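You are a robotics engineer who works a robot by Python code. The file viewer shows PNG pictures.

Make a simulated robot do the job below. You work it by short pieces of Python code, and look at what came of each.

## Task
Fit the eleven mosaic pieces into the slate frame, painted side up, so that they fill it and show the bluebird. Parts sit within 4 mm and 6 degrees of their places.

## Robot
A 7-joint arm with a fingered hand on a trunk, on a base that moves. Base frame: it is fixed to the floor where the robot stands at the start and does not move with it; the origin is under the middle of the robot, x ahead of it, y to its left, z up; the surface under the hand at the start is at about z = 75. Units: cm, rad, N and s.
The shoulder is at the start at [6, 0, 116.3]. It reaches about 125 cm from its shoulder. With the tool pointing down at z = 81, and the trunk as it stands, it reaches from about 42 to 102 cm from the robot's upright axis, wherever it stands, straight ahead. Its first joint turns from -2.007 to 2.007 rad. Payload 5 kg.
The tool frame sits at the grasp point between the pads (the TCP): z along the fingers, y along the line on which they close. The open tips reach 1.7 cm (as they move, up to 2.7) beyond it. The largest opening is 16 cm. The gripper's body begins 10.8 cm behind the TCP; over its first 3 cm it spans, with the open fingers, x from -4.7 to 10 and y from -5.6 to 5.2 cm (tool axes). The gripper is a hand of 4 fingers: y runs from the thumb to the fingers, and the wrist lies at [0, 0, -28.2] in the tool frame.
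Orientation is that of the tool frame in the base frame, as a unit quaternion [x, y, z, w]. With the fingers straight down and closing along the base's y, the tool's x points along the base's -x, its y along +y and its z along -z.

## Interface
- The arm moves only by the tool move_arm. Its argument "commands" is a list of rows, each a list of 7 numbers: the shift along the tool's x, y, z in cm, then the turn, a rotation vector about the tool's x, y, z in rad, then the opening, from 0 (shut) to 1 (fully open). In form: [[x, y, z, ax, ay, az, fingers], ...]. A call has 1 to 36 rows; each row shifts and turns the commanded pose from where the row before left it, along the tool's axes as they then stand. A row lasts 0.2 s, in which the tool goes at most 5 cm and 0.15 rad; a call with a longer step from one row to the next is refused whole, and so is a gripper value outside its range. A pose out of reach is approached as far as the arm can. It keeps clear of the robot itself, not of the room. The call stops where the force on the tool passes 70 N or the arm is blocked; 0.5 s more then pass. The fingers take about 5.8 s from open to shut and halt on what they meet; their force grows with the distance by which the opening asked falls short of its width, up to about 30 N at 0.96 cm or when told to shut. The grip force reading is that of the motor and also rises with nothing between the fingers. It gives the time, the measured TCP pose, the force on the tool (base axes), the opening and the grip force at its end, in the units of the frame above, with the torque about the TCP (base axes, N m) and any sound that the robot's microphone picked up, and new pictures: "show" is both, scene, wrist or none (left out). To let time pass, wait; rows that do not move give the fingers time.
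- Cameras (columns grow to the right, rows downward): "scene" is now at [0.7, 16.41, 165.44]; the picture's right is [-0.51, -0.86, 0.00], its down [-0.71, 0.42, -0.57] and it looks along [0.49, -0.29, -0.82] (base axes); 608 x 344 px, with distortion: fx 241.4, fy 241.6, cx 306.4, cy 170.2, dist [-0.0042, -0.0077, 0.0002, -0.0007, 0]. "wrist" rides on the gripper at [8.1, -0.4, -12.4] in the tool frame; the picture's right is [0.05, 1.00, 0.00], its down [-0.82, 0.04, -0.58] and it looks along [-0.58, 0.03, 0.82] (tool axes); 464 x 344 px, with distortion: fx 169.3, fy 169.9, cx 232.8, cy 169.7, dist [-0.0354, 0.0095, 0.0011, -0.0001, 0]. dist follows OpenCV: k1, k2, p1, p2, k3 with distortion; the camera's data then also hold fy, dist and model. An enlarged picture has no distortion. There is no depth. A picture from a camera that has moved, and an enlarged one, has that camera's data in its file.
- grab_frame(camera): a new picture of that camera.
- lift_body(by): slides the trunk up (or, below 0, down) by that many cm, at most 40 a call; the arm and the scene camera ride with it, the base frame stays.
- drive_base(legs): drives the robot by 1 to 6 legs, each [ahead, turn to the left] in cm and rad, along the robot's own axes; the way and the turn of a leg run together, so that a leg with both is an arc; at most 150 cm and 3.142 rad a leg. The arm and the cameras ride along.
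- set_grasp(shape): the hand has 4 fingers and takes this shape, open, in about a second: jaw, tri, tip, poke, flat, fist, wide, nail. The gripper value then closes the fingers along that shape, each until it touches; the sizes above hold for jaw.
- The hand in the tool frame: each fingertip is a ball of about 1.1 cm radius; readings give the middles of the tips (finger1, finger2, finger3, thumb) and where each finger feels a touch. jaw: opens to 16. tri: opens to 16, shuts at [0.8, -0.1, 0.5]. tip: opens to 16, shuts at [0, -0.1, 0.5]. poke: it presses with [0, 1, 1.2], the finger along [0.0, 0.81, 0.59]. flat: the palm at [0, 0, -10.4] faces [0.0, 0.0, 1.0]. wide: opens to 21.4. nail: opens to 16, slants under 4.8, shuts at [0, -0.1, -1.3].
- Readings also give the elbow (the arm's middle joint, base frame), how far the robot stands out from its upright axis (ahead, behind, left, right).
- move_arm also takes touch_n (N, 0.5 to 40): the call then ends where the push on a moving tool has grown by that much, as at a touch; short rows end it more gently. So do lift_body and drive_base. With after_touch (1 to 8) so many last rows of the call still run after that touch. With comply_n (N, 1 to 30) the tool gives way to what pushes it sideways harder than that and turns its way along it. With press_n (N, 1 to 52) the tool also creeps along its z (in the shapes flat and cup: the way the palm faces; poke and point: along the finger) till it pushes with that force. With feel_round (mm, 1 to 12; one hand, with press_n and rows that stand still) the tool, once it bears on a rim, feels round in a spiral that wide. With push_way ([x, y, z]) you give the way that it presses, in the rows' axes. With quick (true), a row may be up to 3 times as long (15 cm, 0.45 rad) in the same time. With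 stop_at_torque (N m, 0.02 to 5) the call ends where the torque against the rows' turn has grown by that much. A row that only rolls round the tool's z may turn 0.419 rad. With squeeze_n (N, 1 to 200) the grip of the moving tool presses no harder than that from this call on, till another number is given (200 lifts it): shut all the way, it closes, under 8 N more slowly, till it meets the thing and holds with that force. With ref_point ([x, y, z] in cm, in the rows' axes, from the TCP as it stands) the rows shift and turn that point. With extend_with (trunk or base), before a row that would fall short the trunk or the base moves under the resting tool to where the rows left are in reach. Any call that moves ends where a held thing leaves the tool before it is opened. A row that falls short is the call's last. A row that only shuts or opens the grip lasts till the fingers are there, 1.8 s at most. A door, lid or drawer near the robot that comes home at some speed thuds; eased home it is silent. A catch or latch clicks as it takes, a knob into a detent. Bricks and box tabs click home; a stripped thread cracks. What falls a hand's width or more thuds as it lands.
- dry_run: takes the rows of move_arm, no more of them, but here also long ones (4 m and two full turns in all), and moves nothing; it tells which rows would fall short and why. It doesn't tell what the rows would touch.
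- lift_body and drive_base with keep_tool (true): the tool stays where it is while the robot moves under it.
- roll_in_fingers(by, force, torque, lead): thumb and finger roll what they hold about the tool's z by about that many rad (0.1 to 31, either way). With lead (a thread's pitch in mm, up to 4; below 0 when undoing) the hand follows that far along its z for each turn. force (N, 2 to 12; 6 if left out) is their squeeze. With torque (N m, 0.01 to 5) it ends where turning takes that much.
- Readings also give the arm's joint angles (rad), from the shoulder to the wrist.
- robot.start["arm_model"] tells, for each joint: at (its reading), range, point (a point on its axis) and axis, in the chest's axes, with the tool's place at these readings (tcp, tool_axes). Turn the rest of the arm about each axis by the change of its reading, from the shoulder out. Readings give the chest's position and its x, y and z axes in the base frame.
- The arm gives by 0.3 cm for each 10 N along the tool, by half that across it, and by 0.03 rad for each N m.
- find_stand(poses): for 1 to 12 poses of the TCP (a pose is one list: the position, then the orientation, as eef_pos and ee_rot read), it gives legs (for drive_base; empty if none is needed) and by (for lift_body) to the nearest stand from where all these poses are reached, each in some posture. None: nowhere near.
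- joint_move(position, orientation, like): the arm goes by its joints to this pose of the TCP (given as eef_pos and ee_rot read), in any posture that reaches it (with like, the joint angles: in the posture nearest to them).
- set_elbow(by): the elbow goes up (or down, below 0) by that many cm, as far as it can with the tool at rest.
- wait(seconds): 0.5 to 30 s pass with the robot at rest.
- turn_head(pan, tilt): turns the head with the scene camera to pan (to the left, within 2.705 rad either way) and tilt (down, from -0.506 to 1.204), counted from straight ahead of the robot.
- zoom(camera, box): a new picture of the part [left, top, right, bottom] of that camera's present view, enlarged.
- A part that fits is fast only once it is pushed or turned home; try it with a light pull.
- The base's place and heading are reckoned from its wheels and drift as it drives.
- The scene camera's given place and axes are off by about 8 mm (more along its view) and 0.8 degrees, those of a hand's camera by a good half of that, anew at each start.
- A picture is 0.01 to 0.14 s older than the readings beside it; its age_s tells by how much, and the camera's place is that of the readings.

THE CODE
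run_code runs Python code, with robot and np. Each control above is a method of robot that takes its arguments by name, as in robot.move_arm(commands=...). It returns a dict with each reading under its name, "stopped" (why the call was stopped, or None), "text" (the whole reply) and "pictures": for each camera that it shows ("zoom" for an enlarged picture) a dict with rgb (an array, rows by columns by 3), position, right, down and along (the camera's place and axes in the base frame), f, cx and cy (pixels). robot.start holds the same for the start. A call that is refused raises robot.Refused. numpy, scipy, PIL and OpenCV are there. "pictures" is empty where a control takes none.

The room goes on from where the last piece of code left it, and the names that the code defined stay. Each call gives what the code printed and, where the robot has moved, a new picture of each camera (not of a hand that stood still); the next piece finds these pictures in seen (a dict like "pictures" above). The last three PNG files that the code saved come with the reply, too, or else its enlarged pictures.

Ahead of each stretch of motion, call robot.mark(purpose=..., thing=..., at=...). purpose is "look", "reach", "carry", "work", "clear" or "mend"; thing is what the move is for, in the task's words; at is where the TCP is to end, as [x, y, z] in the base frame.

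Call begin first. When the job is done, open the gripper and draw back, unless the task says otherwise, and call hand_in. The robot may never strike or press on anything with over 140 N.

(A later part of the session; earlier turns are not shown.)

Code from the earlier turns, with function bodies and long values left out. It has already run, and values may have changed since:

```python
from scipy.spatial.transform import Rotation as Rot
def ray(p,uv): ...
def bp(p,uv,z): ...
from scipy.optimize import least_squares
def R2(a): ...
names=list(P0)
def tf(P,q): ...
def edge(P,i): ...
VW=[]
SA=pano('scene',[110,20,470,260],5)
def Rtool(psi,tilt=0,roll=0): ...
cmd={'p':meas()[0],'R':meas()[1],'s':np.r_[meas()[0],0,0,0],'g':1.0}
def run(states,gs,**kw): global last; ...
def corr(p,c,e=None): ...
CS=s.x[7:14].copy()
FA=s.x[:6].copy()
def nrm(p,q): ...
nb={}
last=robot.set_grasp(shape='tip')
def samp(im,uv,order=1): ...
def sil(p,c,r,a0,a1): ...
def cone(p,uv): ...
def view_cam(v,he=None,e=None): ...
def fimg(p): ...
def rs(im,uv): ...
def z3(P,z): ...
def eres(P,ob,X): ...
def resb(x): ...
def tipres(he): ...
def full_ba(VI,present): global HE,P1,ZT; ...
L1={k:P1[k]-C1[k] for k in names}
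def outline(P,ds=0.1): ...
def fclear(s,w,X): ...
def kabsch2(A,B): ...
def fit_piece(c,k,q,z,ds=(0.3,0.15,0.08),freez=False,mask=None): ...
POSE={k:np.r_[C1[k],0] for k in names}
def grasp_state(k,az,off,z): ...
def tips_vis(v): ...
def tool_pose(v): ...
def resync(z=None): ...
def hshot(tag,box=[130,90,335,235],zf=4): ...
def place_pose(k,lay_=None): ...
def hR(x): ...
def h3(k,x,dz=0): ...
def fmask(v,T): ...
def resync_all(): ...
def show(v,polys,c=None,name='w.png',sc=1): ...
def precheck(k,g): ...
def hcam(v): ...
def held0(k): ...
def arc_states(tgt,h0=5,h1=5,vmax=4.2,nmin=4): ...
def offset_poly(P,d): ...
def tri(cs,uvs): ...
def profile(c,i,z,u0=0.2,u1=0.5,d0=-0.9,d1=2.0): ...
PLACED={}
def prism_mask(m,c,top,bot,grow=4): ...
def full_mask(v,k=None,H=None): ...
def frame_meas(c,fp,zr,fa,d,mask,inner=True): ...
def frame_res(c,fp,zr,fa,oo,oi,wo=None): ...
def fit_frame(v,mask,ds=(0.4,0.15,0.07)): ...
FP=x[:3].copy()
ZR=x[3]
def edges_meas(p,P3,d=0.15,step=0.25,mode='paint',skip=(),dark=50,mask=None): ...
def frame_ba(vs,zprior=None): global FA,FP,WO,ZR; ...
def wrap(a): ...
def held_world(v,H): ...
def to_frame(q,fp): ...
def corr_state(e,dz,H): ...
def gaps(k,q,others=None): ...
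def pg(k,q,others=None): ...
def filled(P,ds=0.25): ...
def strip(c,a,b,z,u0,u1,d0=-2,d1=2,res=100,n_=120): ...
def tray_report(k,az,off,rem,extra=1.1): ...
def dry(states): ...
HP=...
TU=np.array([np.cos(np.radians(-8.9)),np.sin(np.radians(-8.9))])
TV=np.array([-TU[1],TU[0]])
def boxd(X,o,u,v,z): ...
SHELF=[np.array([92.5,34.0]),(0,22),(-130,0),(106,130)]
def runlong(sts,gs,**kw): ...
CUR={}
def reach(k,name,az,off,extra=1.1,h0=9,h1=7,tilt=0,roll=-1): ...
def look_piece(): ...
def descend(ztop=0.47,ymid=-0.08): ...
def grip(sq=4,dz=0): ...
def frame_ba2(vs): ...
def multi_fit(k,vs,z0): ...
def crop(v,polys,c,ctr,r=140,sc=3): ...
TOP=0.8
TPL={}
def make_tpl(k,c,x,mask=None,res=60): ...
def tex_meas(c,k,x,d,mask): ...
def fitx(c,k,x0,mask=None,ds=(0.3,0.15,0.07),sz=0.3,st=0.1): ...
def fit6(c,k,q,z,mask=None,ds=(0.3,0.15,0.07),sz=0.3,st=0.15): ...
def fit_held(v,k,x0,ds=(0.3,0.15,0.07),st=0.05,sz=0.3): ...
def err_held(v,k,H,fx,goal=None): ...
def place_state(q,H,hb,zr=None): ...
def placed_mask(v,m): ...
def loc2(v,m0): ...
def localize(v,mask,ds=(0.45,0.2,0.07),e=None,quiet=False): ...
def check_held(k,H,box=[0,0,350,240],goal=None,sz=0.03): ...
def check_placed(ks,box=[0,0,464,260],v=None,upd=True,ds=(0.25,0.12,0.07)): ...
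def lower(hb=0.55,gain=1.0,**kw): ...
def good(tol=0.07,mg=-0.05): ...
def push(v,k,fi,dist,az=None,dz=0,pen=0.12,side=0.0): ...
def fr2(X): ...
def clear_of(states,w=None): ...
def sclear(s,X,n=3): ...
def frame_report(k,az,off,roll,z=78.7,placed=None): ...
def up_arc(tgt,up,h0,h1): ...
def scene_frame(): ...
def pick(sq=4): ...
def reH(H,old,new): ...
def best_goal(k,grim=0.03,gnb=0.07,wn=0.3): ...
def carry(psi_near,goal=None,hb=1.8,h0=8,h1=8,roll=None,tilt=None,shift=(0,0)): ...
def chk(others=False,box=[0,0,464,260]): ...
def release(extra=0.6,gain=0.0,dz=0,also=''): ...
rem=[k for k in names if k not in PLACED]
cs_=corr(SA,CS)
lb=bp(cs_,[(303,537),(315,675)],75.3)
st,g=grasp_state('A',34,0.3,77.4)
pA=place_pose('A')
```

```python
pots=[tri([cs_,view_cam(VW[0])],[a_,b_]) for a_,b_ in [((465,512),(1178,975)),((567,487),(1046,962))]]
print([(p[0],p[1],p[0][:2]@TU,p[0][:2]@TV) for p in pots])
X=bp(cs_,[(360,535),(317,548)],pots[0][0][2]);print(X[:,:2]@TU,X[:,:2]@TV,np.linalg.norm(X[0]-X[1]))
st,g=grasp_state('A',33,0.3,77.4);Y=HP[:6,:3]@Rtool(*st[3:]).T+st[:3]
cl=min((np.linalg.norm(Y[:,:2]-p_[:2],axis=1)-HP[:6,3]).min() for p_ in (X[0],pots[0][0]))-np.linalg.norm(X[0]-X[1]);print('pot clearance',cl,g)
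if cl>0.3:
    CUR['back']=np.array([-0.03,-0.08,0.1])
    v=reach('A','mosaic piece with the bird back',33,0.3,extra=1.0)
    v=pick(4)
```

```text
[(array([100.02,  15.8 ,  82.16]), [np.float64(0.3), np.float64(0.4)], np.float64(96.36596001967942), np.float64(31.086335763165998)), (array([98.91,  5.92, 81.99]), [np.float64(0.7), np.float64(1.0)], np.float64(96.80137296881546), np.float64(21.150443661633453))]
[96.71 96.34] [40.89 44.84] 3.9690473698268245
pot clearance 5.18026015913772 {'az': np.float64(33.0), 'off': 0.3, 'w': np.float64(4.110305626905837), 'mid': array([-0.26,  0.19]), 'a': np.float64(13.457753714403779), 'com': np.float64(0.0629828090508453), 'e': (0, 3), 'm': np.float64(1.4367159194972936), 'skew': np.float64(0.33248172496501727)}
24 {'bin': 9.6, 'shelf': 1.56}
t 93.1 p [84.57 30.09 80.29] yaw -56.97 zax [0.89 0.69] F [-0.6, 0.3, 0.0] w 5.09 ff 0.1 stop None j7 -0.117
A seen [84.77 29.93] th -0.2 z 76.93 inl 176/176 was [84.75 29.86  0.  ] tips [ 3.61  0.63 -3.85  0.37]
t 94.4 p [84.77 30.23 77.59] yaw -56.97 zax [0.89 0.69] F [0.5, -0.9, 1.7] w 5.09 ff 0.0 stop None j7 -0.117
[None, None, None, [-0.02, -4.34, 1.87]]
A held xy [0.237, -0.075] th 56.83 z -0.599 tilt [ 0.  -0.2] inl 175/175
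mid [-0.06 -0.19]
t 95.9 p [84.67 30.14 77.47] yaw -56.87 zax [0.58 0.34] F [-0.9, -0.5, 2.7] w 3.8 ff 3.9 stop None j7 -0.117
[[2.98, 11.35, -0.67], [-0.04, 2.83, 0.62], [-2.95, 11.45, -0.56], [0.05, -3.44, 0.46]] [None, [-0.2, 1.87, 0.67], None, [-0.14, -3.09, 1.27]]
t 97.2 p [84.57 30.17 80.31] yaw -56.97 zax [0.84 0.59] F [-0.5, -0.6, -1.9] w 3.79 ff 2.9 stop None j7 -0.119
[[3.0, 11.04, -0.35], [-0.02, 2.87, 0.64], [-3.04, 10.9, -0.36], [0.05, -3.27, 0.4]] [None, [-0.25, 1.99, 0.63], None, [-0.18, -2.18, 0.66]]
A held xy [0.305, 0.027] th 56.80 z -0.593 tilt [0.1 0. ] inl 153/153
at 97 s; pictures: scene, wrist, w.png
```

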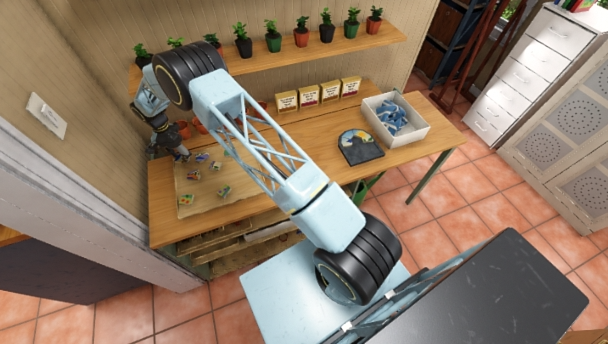

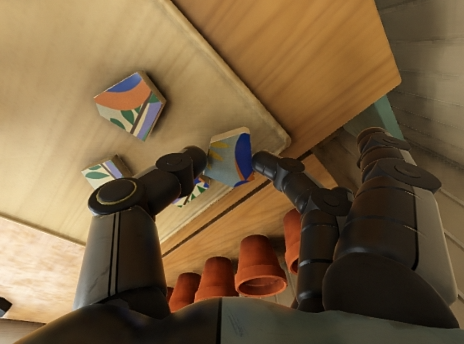

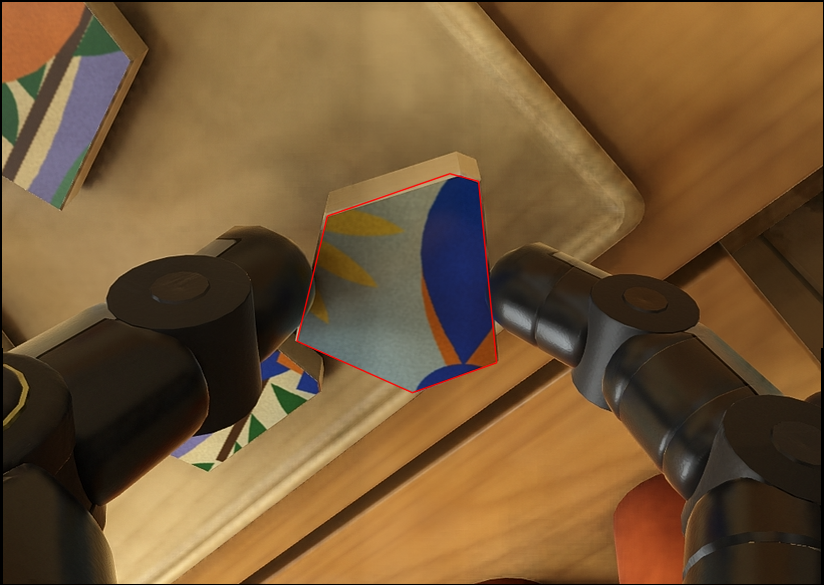

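```python
def refine_poly(k,c,x,mask,d=0.1):
    P=L1[k].copy();ob=edges_meas(c,h3(k,x),d=d,mask=mask,step=0.1,dark=25);rr=ray(c,ob[:,1:3]);R=hR(x);o=(c['position']-[x[0],x[1],x[3]])@R;dd=rr@R;X=o-dd*(o[2]/dd[:,2])[:,None]
    s=least_squares(lambda y:np.r_[eres(y.reshape(-1,2),ob,X)/0.012,((y-P.ravel())/0.04).repeat(9)/3],P.ravel(),loss='cauchy');Q=s.x.reshape(-1,2)
    print('edge shifts',[[round(float((q-edge(P,i)[0])@nrm(*edge(P,i))[1]),2) for q in edge(Q,i)] for i in range(len(P))]);return Q
def closeup(apply=True):
    k=CUR['k'];v=hshot(k+'_close',[186,112,280,205],6);H=fit_held(v,k,CUR['H'],sz=0.03);Q=refine_poly(k,hcam(v),H,v['mask']);old=h3(k,H)
    if apply: L1[k]=Q
    show(v,[(h3(k,H),(255,0,0))],c=hcam(v),sc=1.8,name='c.png');CUR['H']=H
closeup()
v=carry(50,best_goal('A',gnb=0.15,wn=0.1),hb=2.0,roll=1.5)
```

```text
A held xy [0.313, 0.031] th 56.77 z -0.602 tilt [ 0.1 -0.1] inl 153/153
edge shifts [[0.0, 0.0], [-0.03, 0.02], [-0.01, 0.01], [0.02, 0.0], [-0.02, -0.1], [-0.05, 0.04]]
goal off [-0.024, -0.027] 0.33
   gaps A K 0.13/0.15 F 0.12/0.16 I 0.16/0.15 G 0.13/0.13
24 {'bin': 7.08, 'shelf': 1.76} [ 55.58 -47.14  80.23  50.14   0.     1.5 ]
t 102.4 p [ 55.69 -47.29  80.05] yaw 49.90 zax [ 0.91 -0.59] F [-0.4, 0.7, -1.1] w 3.78 ff 2.8 stop None j7 -2.609
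[[3.03, 10.8, -0.31], [-0.02, 2.87, 0.64], [-3.07, 10.79, -0.33], [0.05, -3.27, 0.4]] [None, [-0.24, 2.01, 0.74], None, [-0.19, -2.17, 0.53]]
A held xy [0.315, 0.003] th 56.78 z -0.599 tilt [-2.4  0.2] inl 144/144
loc [ 0.99  0.12 -0.5 ] [ 0.93  5.86 -0.11] 72 66 24 tcp [ 56.62 -47.09  79.63]
A err up 0.915 left 0.192 ang -0.18  bottom over floor 1.40 lean [4.3 0.5]
F off up 0.062 left -0.196 ang -1.90 inl 30/36 | free: dz -0.03 tilt [ 1.8 -2. ] 30/36
I off up 0.391 left -0.022 ang -0.66 inl 68/92 | free: dz -0.69 tilt [0.6 6.1] 124/124
G off up 0.504 left 0.115 ang -1.45 inl 93/106 | free: dz -0.25 tilt [0.8 6. ] 239/239
K off up 0.279 left -0.086 ang -4.96 inl 37/41 | free: dz -0.28 tilt [2.7 3.4] 52/54
   gaps A K -0.09/-0.07 F -0.76/-0.71 I -0.36/-0.36 G 0.48/0.48
at 102 s; pictures: scene, wrist, c.png, w.png
```

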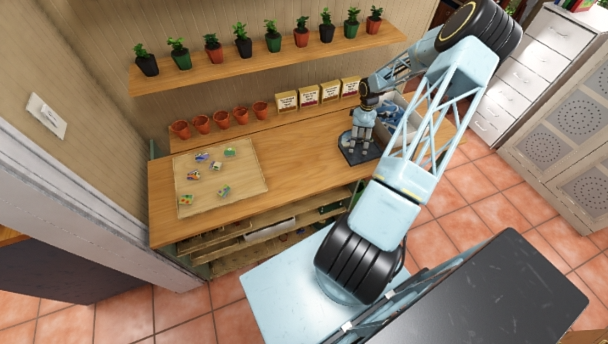

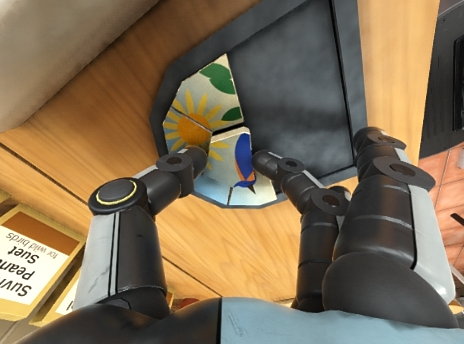

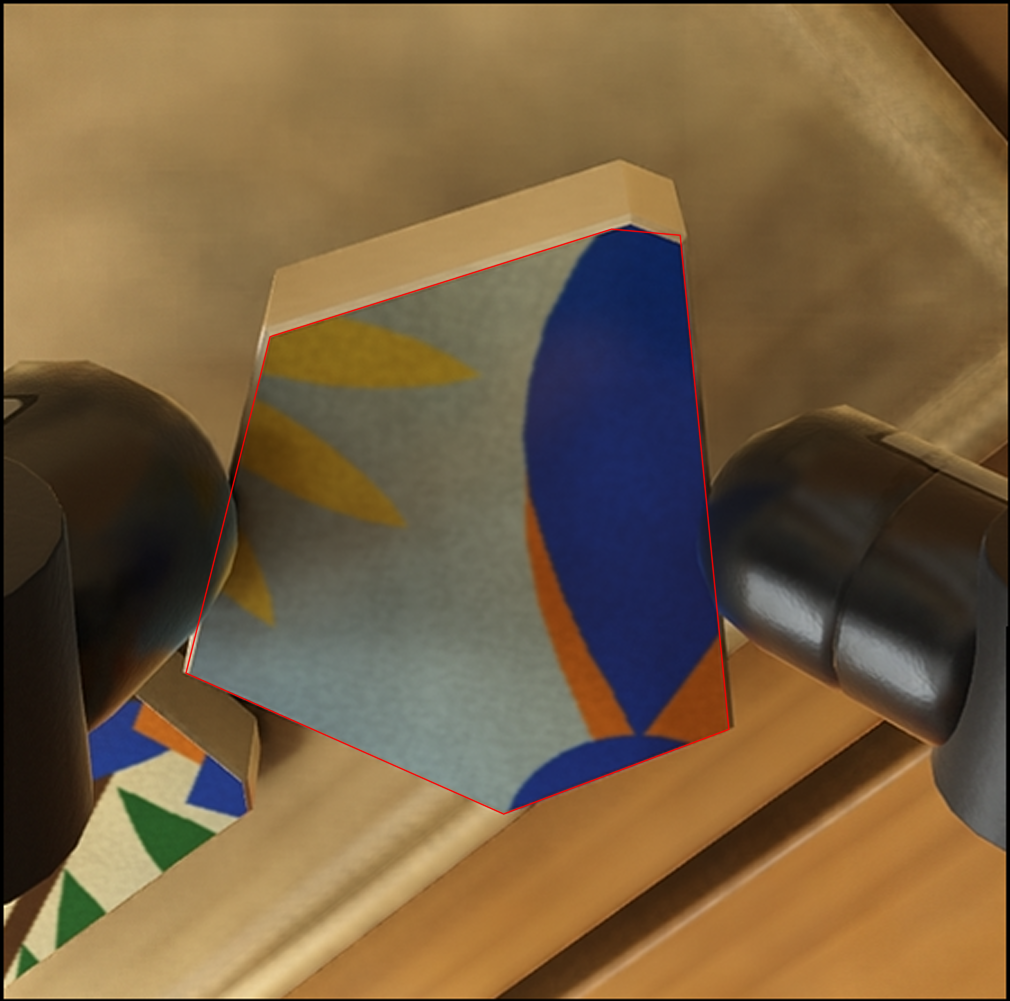

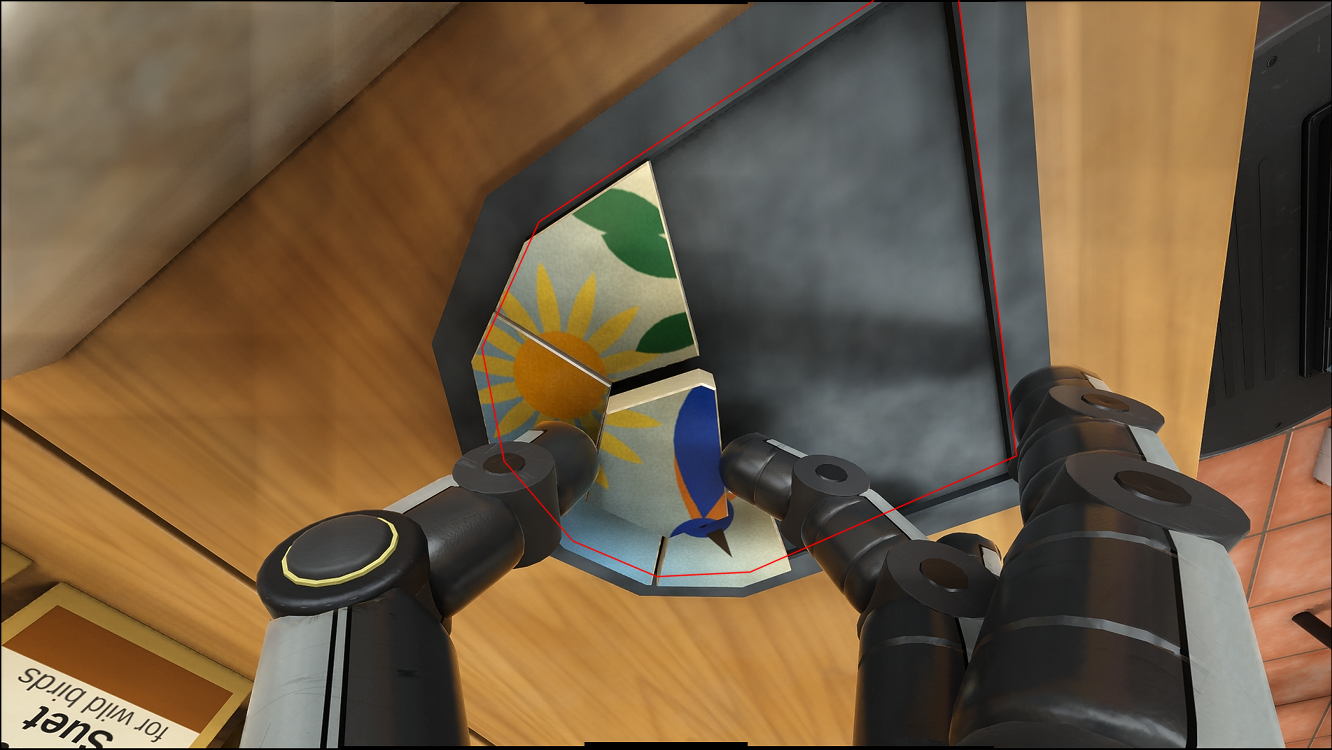

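```python
def on_piece(c,x,uv):
    rr=ray(c,uv);R=hR(x);o=(c['position']-[x[0],x[1],x[3]])@R;dd=rr@R;return (o-dd*(o[2]/dd[:,2])[:,None])[:,:2]
vcl=VW[-2];Hcl=np.r_[0.313,0.031,np.radians(56.77),-0.602,np.radians([0.1,-0.1])]
Q=on_piece(hcam(vcl),Hcl,(np.array([(631,225.5),(681,243)])+.5)/1.8-.5);print(Q,L1['A'][[5,0]]);L1['A'][[5,0]]=Q
def loc2(v,m0):
    e=np.zeros(6);v['e']=e
    for d in (0.4,0.2,0.1,0.06):
        c=view_cam(v,e=e);Xs=[];Ns=[];UV=[]
        for k,q in PLACED.items():
            if k not in TPL or k in CUR.get('skip',''): continue
            w=place_pose(k,q);ot=tex_meas(c,k,np.r_[w,ZR+TOP,0,0],d,m0)
            if len(ot): T=TPL[k][ot[:,0].astype(int)];Xs.append(tf(T[:,:2],w));Ns.append(T[:,2:4]@R2(w[2]).T);UV.append(ot[:,1:3])
        Xs,Ns,UV=[np.vstack(a) if a else np.zeros((0,2)) for a in (Xs,Ns,UV)]
        v['fm']=placed_mask(v,m0.copy());oo,oi=frame_meas(c,FP,ZR,FA,d,v['fm'],inner=d<0.15)
        sf,stx=(0.08,0.04) if d>0.3 else (0.03,0.03) if d>0.15 else (0.015,0.05)
        def f(e):
            c=view_cam(v,e=e);rt=((bp(c,UV,ZR+TOP)[:,:2]-Xs)*Ns).sum(1)/stx if len(UV) else []
            return np.r_[frame_res(c,FP,ZR,FA,oo,oi)/sf,rt,(e/[.2,.2,.12,.004,.004,.01]).repeat(100)/10]
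        s=least_squares(f,e,loss='soft_l1' if d>0.3 else 'cauchy',x_scale=[1,1,1,.07,.07,.07]);e=s.x;v['e']=e
    nf=len(oo)+len(oi);rt=s.fun[nf:nf+len(UV)]*stx
    print('loc',e[:3].round(2),np.degrees(e[3:]).round(2),'frame %d/%d'%((abs(s.fun[:nf])<2).sum(),nf),'tex %d/%d'%((abs(rt)<0.03).sum(),len(rt)),'tcp',tool_pose(v)[0],'cmd',v['s'][:3])
    v['locok']=np.abs(e[:3]).max()<0.35 and (abs(s.fun[:nf])<2).mean()>0.7
v=chk(True)
```

```text
[[-0.83  3.07]
 [-0.43  3.18]] [[-0.93  2.96]
 [-0.48  3.23]]
A held xy [0.314, 0.003] th 56.78 z -0.597 tilt [-2.3  0.2] inl 146/146
loc [ 0.05  0.02 -0.17] [ 0.14  0.02 -0.13] frame 116/117 tex 270/270 tcp [ 55.68 -47.19  79.97] cmd [ 55.58 -47.14  80.23]
A err up 0.132 left -0.050 ang -0.25  bottom over floor 1.75 lean [-1.5  1.3]
F off up 0.015 left 0.012 ang 0.34 inl 36/38 | free: dz 0.08 tilt [ 0.8 -0.8] 35/38
I off up 0.000 left -0.106 ang -0.59 inl 122/122 | free: dz -0.01 tilt [-0.1  0.4] 122/122
G off up -0.035 left -0.059 ang -0.20 inl 239/239 | free: dz -0.01 tilt [0.  0.2] 239/239
K off up -0.062 left 0.062 ang 0.29 inl 83/83 | free: dz 0.03 tilt [-0.6  0.2] 84/84
   gaps A K 0.17/0.20 F 0.03/0.08 I 0.02/0.03 G 0.10/0.13
at 102 s; pictures: w.png
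```

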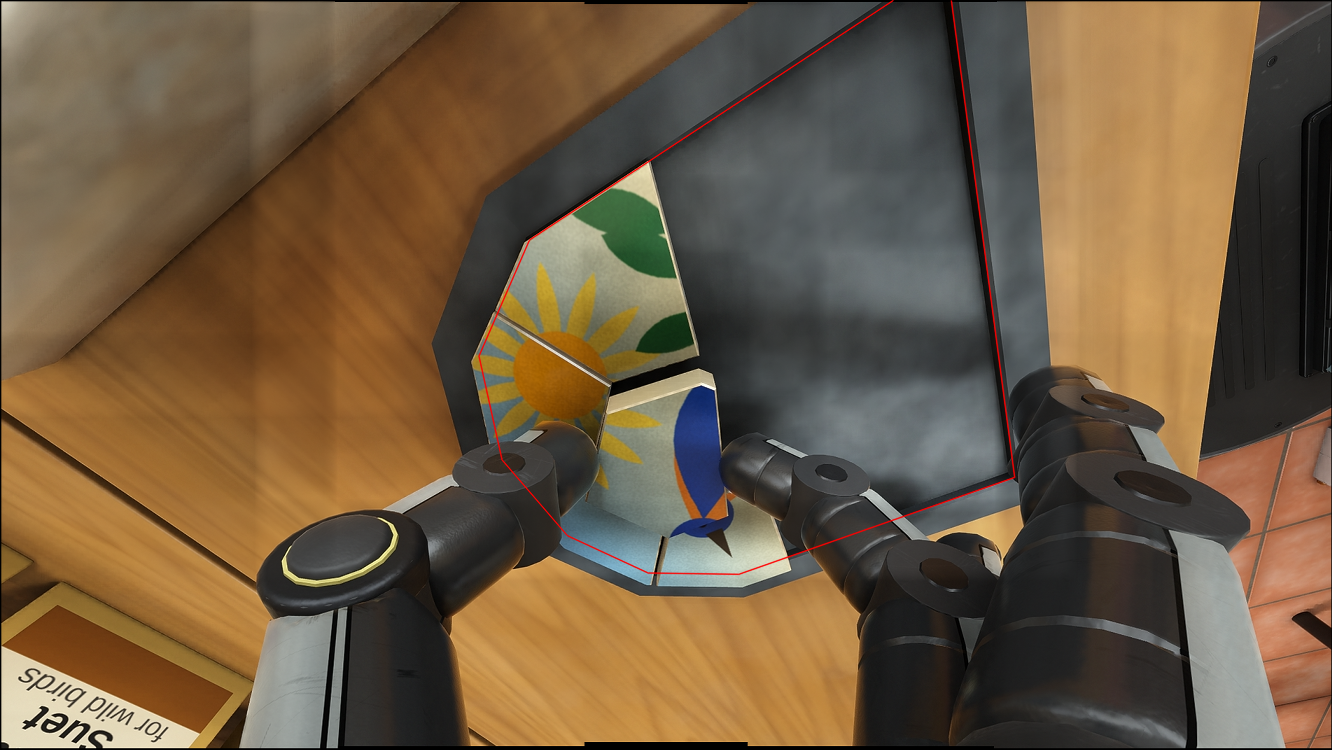

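```python
CUR['goal']=CUR['goal']+[0.04,-0.005,0];CUR['e']=CUR['e']-[0.04,-0.005,0]
v=lower(1.05,0.7)
```

```text
t 103.8 p [ 55.66 -47.1   79.34] yaw 50.41 zax [ 0.86 -0.48] F [0.2, 0.0, -1.2] w 3.79 ff 2.6 stop None j7 -2.611
[None, [-0.17, 2.02, 0.74], None, [-0.21, -2.16, 0.61]]
A held xy [0.311, 0.013] th 56.77 z -0.599 tilt [-2.6  0.2] inl 152/152
loc [-0.02  0.02 -0.07] [ 0.04  0.03 -0.03] frame 116/116 tex 261/261 tcp [ 55.57 -47.07  79.36] cmd [ 55.52 -47.1   79.53]
A err up -0.049 left 0.055 ang 0.18  bottom over floor 1.14 lean [-1.7  1.6]
   gaps A K 0.08/0.09 F 0.11/0.14 I 0.21/0.19 G 0.19/0.19
at 104 s; pictures: scene, wrist, w.png
```

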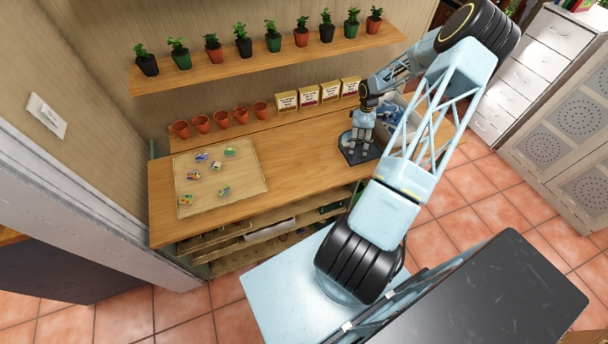

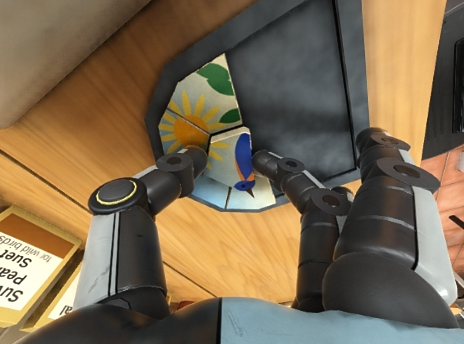

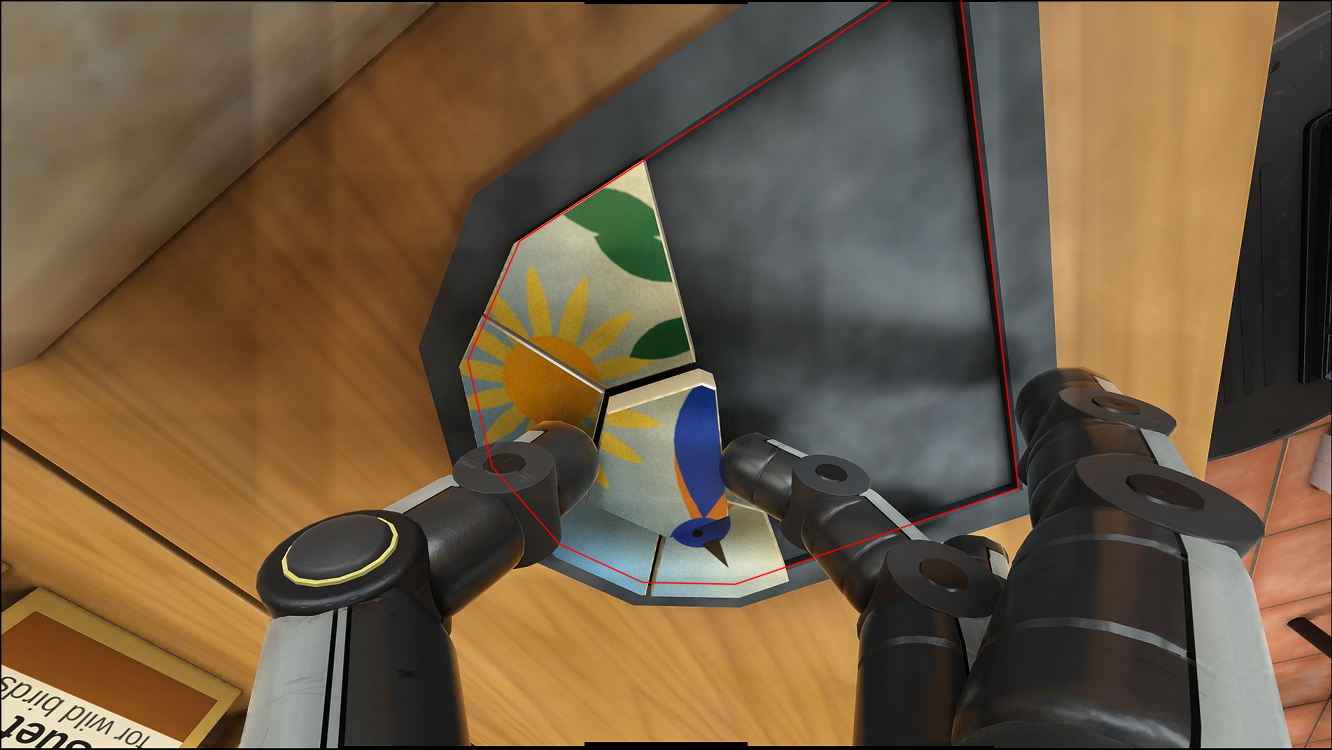

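```python
CUR['skip']='A'
v=release(0.6,0.9,dz=-0.1);CUR['skip']=''
```

```text
t 105.3 p [ 55.75 -47.32  79.4 ] yaw 50.41 zax [ 1.01 -0.54] F [-0.3, 0.4, 1.0] w 4.76 ff 0.0 stop None j7 -2.611
[None, None, None, [0.28, -4.24, 1.78]]
loc [ 0.02  0.07 -0.14] [0.02 0.03 0.07] frame 117/117 tex 266/267 tcp [ 55.68 -47.17  79.27] cmd [ 55.55 -47.15  79.43]
A off up 0.005 left -0.019 ang 1.73 inl 167/167 | free: dz -0.05 tilt [-0. -0.] 167/167
F off up 0.042 left 0.026 ang 0.66 inl 60/64 | free: dz 0.13 tilt [0.3 1.3] 59/64
I off up 0.003 left -0.107 ang -0.60 inl 116/117 | free: dz -0.01 tilt [-0.3  0.4] 117/118
G off up -0.035 left -0.060 ang -0.20 inl 239/239 | free: dz -0.01 tilt [-0.1  0.2] 239/239
K off up -0.061 left 0.061 ang 0.28 inl 125/125 | free: dz 0.00 tilt [-0.4  0.1] 125/125
   gaps A K 0.15/0.11 F 0.15/0.12 I 0.20/0.10 G 0.17/0.11
   gaps F rim2 0.06/0.01 rim3 0.02/-0.01 I 0.29/0.21 K 0.18/0.19 A 0.11/0.15
   gaps I rim3 0.04/0.07 rim4 -0.01/0.02 rim5 -0.03/0.00 A 0.10/0.19 F 0.21/0.29 G 0.08/0.13
   gaps G rim5 0.01/0.01 rim6 -0.04/-0.00 I 0.13/0.08 A 0.11/0.17
   gaps K rim0 -0.02/-0.01 rim1 0.03/0.01 A 0.11/0.15 F 0.19/0.18
at 105 s; pictures: scene, wrist, w.png
```

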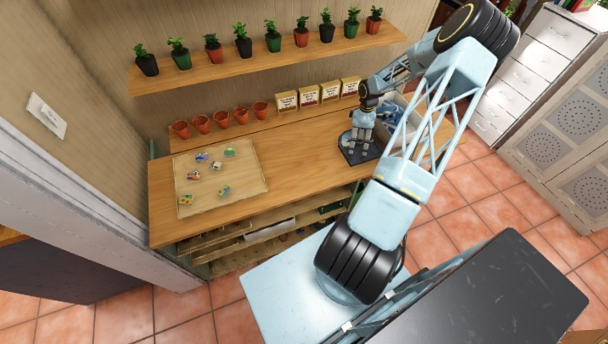

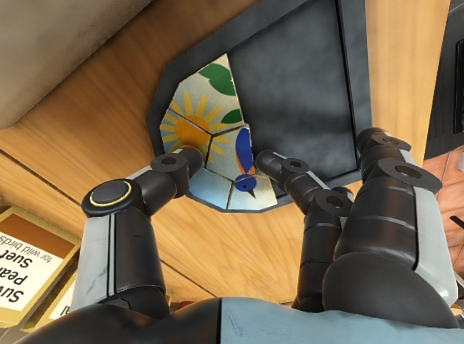

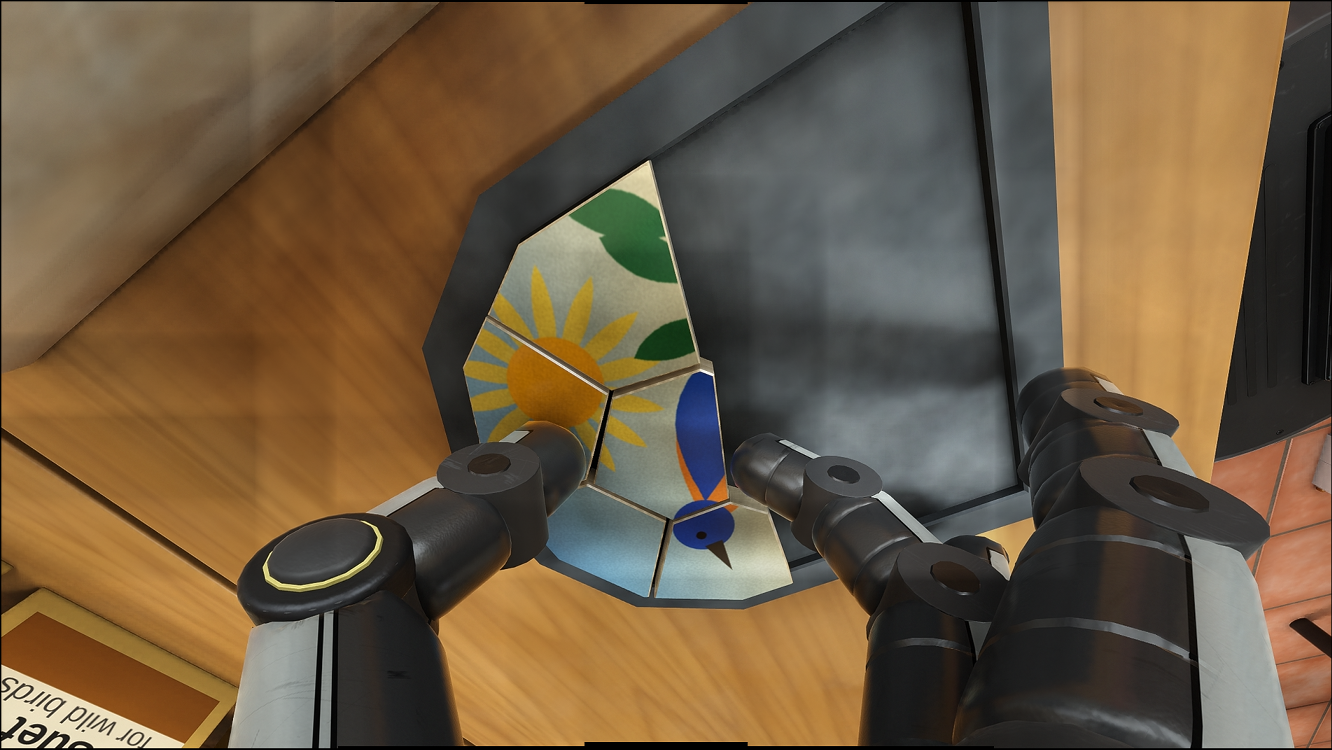

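```python
def push(v,k,fi,dist,az=None,dz=0,pen=0.12,side=0.0,droll=0):
    tp,Rt=tool_pose(v);Rt=Rt@Rot.from_euler('x',droll,degrees=True).as_matrix();T=v['T'][fi];r_=[1.02,1.24][fi]-pen;c=tp+Rt@T+[0,0,dz]
    d=Rt[:,1]*[1,1,0]*(-1 if fi==0 else 1) if az is None else np.array([np.cos(np.radians(az)),np.sin(np.radians(az)),0]);d/=np.linalg.norm(d)
    sd=side*np.array([-d[1],d[0],0]);c=c+sd
    X=z3(outline(tf(offset_poly(L1[k],0.055),place_pose(k,PLACED[k])),0.02),min(ZR+TOP-0.055,c[2]))
    t=0
    while np.linalg.norm(X-c-t*d,axis=1).min()>r_ and t<3: t+=0.005
    print('to contact %.2f'%t,'ball over top %.2f'%(c[2]-ZR-TOP));assert t<2.9
    s0=cmd['s'].copy();mv=d*(t+dist)
    sts=[s0+np.r_[mv*u+(sd+[0,0,dz])*w,0,0,droll*w] for u,w in [(0.25,0.8),(0.6,1),(0.87,1),(1,1)]];cl=clear_of(sts);print(cl);assert min(cl.values())>0
    robot.mark(purpose='work',thing=CUR['name'] if k==CUR['k'] else 'mosaic piece in the slate frame',at=list(sts[-1][:3]))
    r=run(sts,[cmd['g']]*4);print(r.get('touch'));CUR['back']=-d*0.3;CUR['skip']=k
    v=check_placed([k]+[kk for kk in PLACED if kk in [nb.get((k,i)) for i in range(7)]]);CUR['skip']='';show(v,[],sc=0.7);return v
v=push(v,'A',0,0.12,az=-18,dz=-0.03,pen=0.05,droll=2.5)
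```

```text
to contact 3.00 ball over top 1.07
Traceback (most recent call last):
  File "code63", line 15, in <module>
    v=push(v,'A',0,0.12,az=-18,dz=-0.03,pen=0.05,droll=2.5)
  File "code63", line 9, in push
    print('to contact %.2f'%t,'ball over top %.2f'%(c[2]-ZR-TOP));assert t<2.9
                                                                         ^^^^^
AssertionError
at 105 s; pictures: none, as the robot has not moved
```

```python
print(v['T'],v['tips'])
_tv=tips_vis
def tips_vis(v):
    T=_tv(v)
    for i,(j,zc) in enumerate([(1,0.6),(3,0.38)]):
        if abs(T[i,2]-zc)>0.1 or abs(T[i,1]-v['tips'][j][1])>0.45: T[i]=[0,v['tips'][j][1]+[0.05,-0.05][i],zc]
    return T
v['T']=tips_vis(v);print(v['T'])
v=push(v,'A',0,0.12,az=-18,dz=-0.1,pen=0.05,droll=3)
```

```text
[[ 0.    3.06  0.34]
 [ 0.   -3.69  0.29]] [[ 2.99 10.89 -0.42]
 [ 0.    3.36  0.77]
 [-3.01 10.91 -0.38]
 [ 0.   -3.83  0.33]]
[[ 0.    3.41  0.6 ]
 [ 0.   -3.69  0.29]]
to contact 0.66 ball over top 0.69
{'bin': 6.88, 'shelf': 19.08}
t 106.4 p [ 56.37 -47.48  79.23] yaw 50.45 zax [ 3.73 -2.55] F [-0.4, 0.0, -0.2] w 4.61 ff 0.1 stop None j7 -2.573
[None, [-0.12, 2.81, 1.46], None, None]
loc [ 0.02  0.08 -0.12] [ 0.15 -0.06  0.02] frame 121/121 tex 296/296 tcp [ 56.35 -47.35  79.15] cmd [ 56.29 -47.39  79.33]
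A off up 0.060 left -0.047 ang 1.70 inl 162/162 | free: dz -0.05 tilt [-0.1  0. ] 162/162
F off up 0.046 left 0.018 ang 0.76 inl 70/74 | free: dz 0.06 tilt [0.1 0.8] 70/73
I off up 0.001 left -0.106 ang -0.57 inl 155/155 | free: dz 0.00 tilt [-0.1  0.6] 155/155
G off up -0.036 left -0.060 ang -0.20 inl 239/239 | free: dz -0.01 tilt [-0.   0.2] 239/239
K off up -0.060 left 0.060 ang 0.27 inl 120/120 | free: dz -0.00 tilt [-0.4  0.1] 121/121
   gaps A K 0.18/0.14 F 0.12/0.09 I 0.13/0.04 G 0.15/0.10
   gaps F rim2 0.07/0.00 rim3 0.01/-0.02 I 0.28/0.20 K 0.19/0.19 A 0.09/0.12
   gaps I rim3 0.05/0.07 rim4 -0.01/0.02 rim5 -0.03/0.00 A 0.04/0.13 F 0.20/0.28 G 0.08/0.13
   gaps G rim5 0.01/0.01 rim6 -0.04/-0.00 I 0.13/0.08 A 0.09/0.15
   gaps K rim0 -0.02/-0.00 rim1 0.03/0.01 A 0.14/0.18 F 0.19/0.19
at 106 s; pictures: scene, wrist, w.png
```

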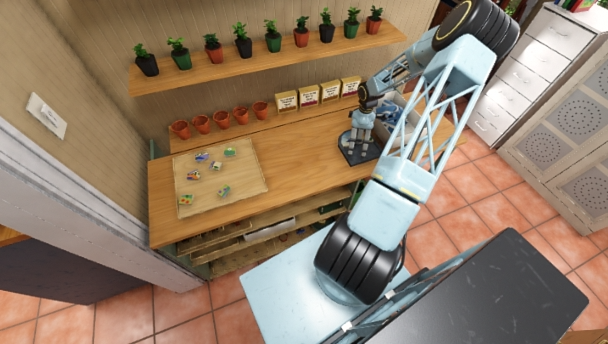

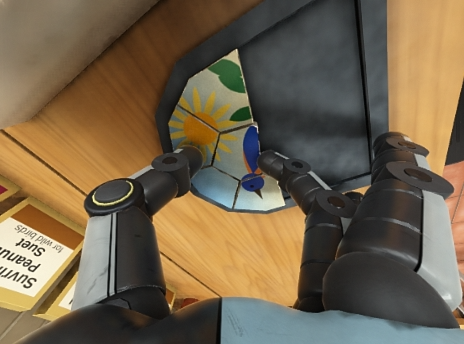

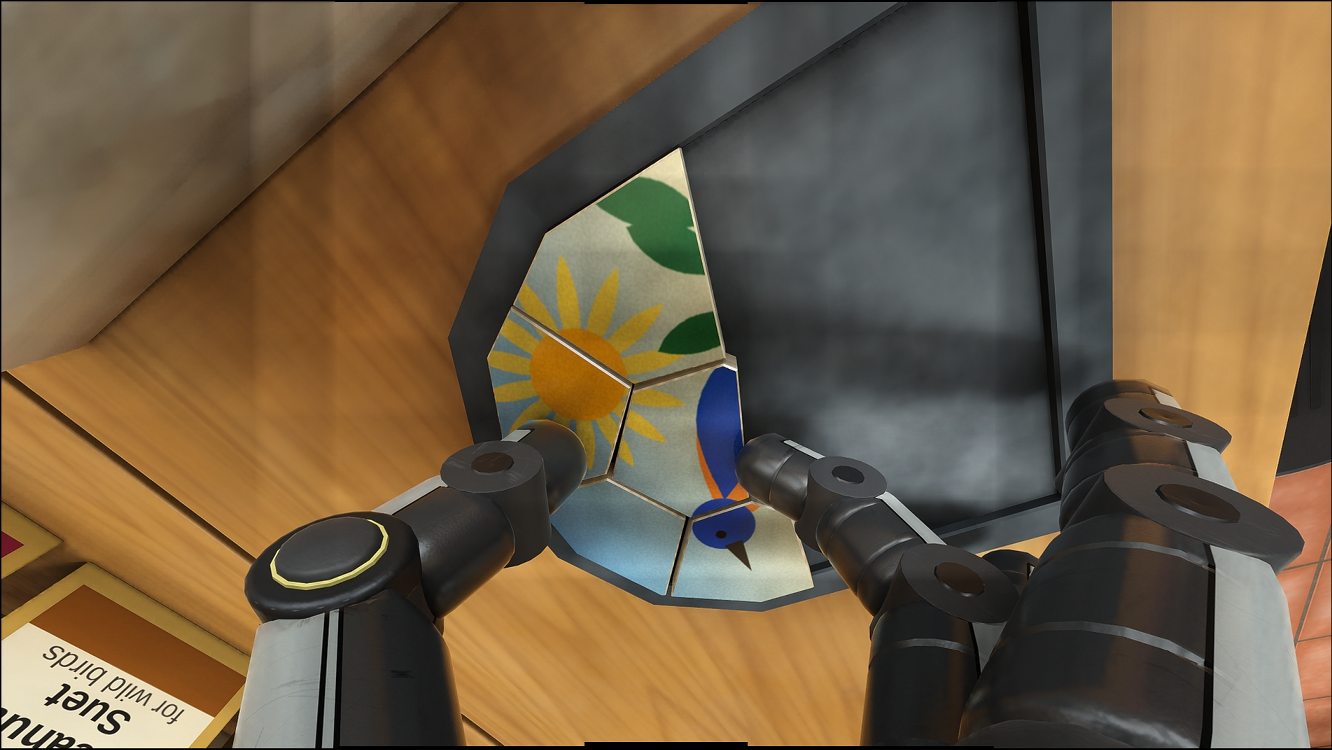

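```python
d=np.array([np.cos(np.radians(-3)),np.sin(np.radians(-3)),0]);s0=cmd['s'].copy()
r=run([s0+np.r_[d*u,0,0,0] for u in (0.1,0.18)],[cmd['g']]*2);print(r.get('touch'));CUR['skip']='A'
v=check_placed('AFIGK');CUR['skip']=''
print(r['joint angles'],r['elbow'])
st,g=grasp_state('J',32,-0.15,77.4);pJ=place_pose('J')
dry([cmd['s']+[0,0,6,0,0,0],[*st[:2],84,-58,0,-1],[*st[:2],77.4,-58,0,-1],[*st[:2],84,-58,0,-1],[*pJ[:2],84,85,0,-1],[*pJ[:2],78.6,87,0,-1]])
```

```text
t 107.0 p [ 56.55 -47.46  79.08] yaw 50.45 zax [ 3.73 -2.55] F [-0.7, 0.4, -0.3] w 4.61 ff 0.1 stop None j7 -2.573
[None, [-0.21, 2.82, 1.37], None, None]
loc [-0.    0.04 -0.05] [ 0.17 -0.06  0.03] frame 118/119 tex 299/299 tcp [ 56.51 -47.39  79.15] cmd [ 56.47 -47.4   79.33]
A off up 0.177 left -0.090 ang 0.88 inl 161/161 | free: dz -0.07 tilt [ 0.  -0.3] 160/160
F off up 0.048 left 0.020 ang 0.82 inl 72/75 | free: dz 0.06 tilt [0.1 0.8] 72/75
I off up 0.001 left -0.107 ang -0.55 inl 159/159 | free: dz -0.01 tilt [0.  0.5] 159/159
G off up -0.036 left -0.061 ang -0.20 inl 239/239 | free: dz -0.01 tilt [-0.   0.1] 239/239
K off up -0.060 left 0.060 ang 0.28 inl 119/119 | free: dz 0.00 tilt [-0.4  0.1] 119/119
   gaps A K 0.20/0.19 F 0.02/0.04 I -0.01/-0.05 G 0.12/0.10
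   gaps F rim2 0.07/0.00 rim3 0.01/-0.02 I 0.29/0.20 K 0.19/0.19 A 0.04/0.02
   gaps I rim3 0.05/0.07 rim4 -0.01/0.02 rim5 -0.03/0.00 A -0.05/-0.01 F 0.20/0.29 G 0.08/0.13
   gaps G rim5 0.01/0.01 rim6 -0.04/-0.00 I 0.13/0.08 A 0.10/0.11
   gaps K rim0 -0.02/-0.01 rim1 0.03/0.01 A 0.19/0.20 F 0.19/0.19
[1.148, 0.951, 0.531, 1.765, -0.819, 0.572, -2.573] [25.49, -38.36, 141.93]
every row is in reach
fingertips at the last pose, as now bent (base frame): [[33.9, -52.8, 79.7], [42.7, -50.2, 77.7], [34.4, -46.8, 79.7], [49.8, -50.6, 77.8]]
at 107 s; pictures: scene, wrist, 812_zoom.png, 813_zoom.png, 814_zoom.png
```

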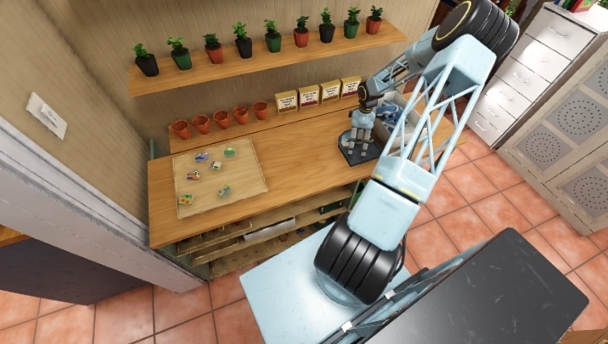

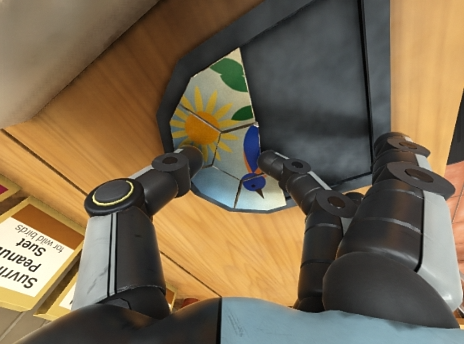

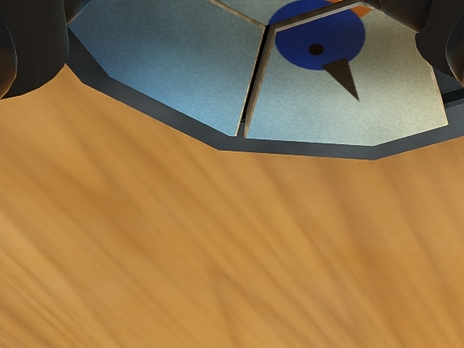

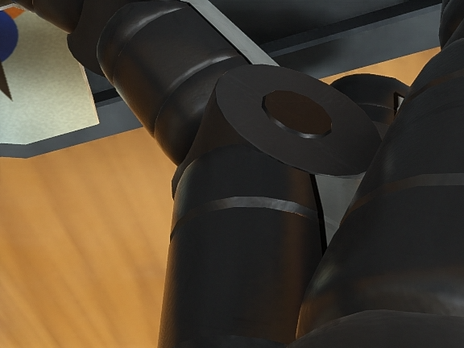

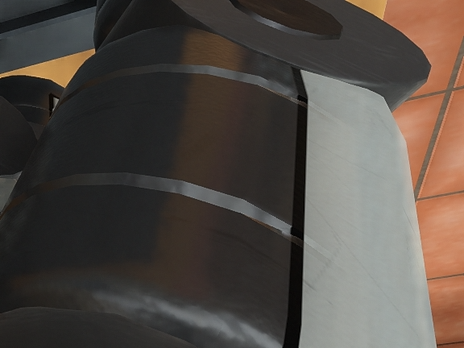

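```python
v=reach('J','mosaic piece with purple flowers',32,-0.15,extra=1.0)
scene_frame()
v=pick(4)
if v is not None:
    closeup()
    v=carry(85)
    print(last['joint angles'],last['elbow'])
```

```text
22 {'bin': 7.08, 'shelf': 16.74}
t 112.0 p [61.2  19.12 80.18] yaw -58.00 zax [1.16 0.67] F [0.1, -0.2, -0.6] w 4.56 ff 0.0 stop None j7 -0.145
J seen [60.7 19.3] th -0.1 z 77.01 inl 200/200 was [60.79 19.17  0.  ] tips [ 3.41  0.66 -3.65  0.41]
t 113.4 p [60.85 19.22 77.47] yaw -57.90 zax [0.95 0.52] F [-1.0, -0.3, 1.9] w 4.57 ff 0.0 stop None j7 -0.14
[None, None, None, [0.03, -4.08, 1.95]]
J held xy [-0.125, -0.02] th 57.93 z -0.594 tilt [-0.1 -0. ] inl 199/199
mid [ 0.02 -0.04]
t 114.9 p [60.82 19.22 77.47] yaw -57.90 zax [0.84 0.58] F [-0.6, -0.6, 3.1] w 3.18 ff 3.9 stop None j7 -0.138
[[3.05, 11.05, -0.45], [0.03, 2.64, 0.59], [-2.98, 11.17, -0.32], [0.0, -3.06, 0.55]] [None, [0.08, 1.74, 0.74], None, [-0.06, -2.6, 1.16]]
t 116.2 p [60.83 19.11 80.47] yaw -57.90 zax [1.   0.63] F [-0.4, 0.4, -1.1] w 3.18 ff 3.8 stop None j7 -0.141
[[2.95, 10.53, -0.14], [0.03, 2.64, 0.59], [-3.04, 10.54, -0.14], [0.0, -3.06, 0.55]] [None, [0.16, 1.85, 0.83], None, [0.06, -1.98, 0.74]]
J held xy [-0.116, -0.025] th 58.00 z -0.587 tilt [ 0.5 -0.1] inl 174/174
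J held xy [-0.117, -0.022] th 57.96 z -0.583 tilt [ 0.4 -0.2] inl 176/176
edge shifts [[-0.01, 0.03], [0.01, 0.01], [0.01, -0.01], [-0.01, -0.04]]
goal off [-0.023, -0.055] -0.06
   gaps J rim6 0.02/0.04 rim7 0.04/0.02
22 {'bin': 3.54, 'shelf': 21.19} [ 45.9  -50.23  80.01  85.46   0.    -1.  ]
t 121.2 p [ 45.97 -50.33  79.88] yaw 85.38 zax [-0.97  0.04] F [-0.1, -0.1, -0.5] w 3.18 ff 4.0 stop None j7 -3.004
[[2.95, 10.53, -0.14], [0.03, 2.64, 0.59], [-3.04, 10.54, -0.14], [0.0, -3.06, 0.55]] [None, [0.15, 1.71, 0.82], None, [0.13, -2.0, 0.72]]
J held xy [-0.119, -0.024] th 57.94 z -0.580 tilt [ 0.3 -0.1] inl 178/178
loc [ 0.11  0.02 -0.11] [ 0.27  0.08 -0.11] frame 158/176 tex 264/264 tcp [ 46.04 -50.26  79.83] cmd [ 45.9  -50.23  80.01]
J err up 0.137 left -0.002 ang -0.17  bottom over floor 1.63 lean [ 0.4 -0.4]
   gaps J rim6 0.02/0.05 rim7 0.17/0.17
[1.672, 1.288, 1.14, 1.838, -1.384, 1.11, -3.004] [5.03, -48.91, 128.69]
at 121 s; pictures: scene, wrist, fr.png, c.png, w.png
```

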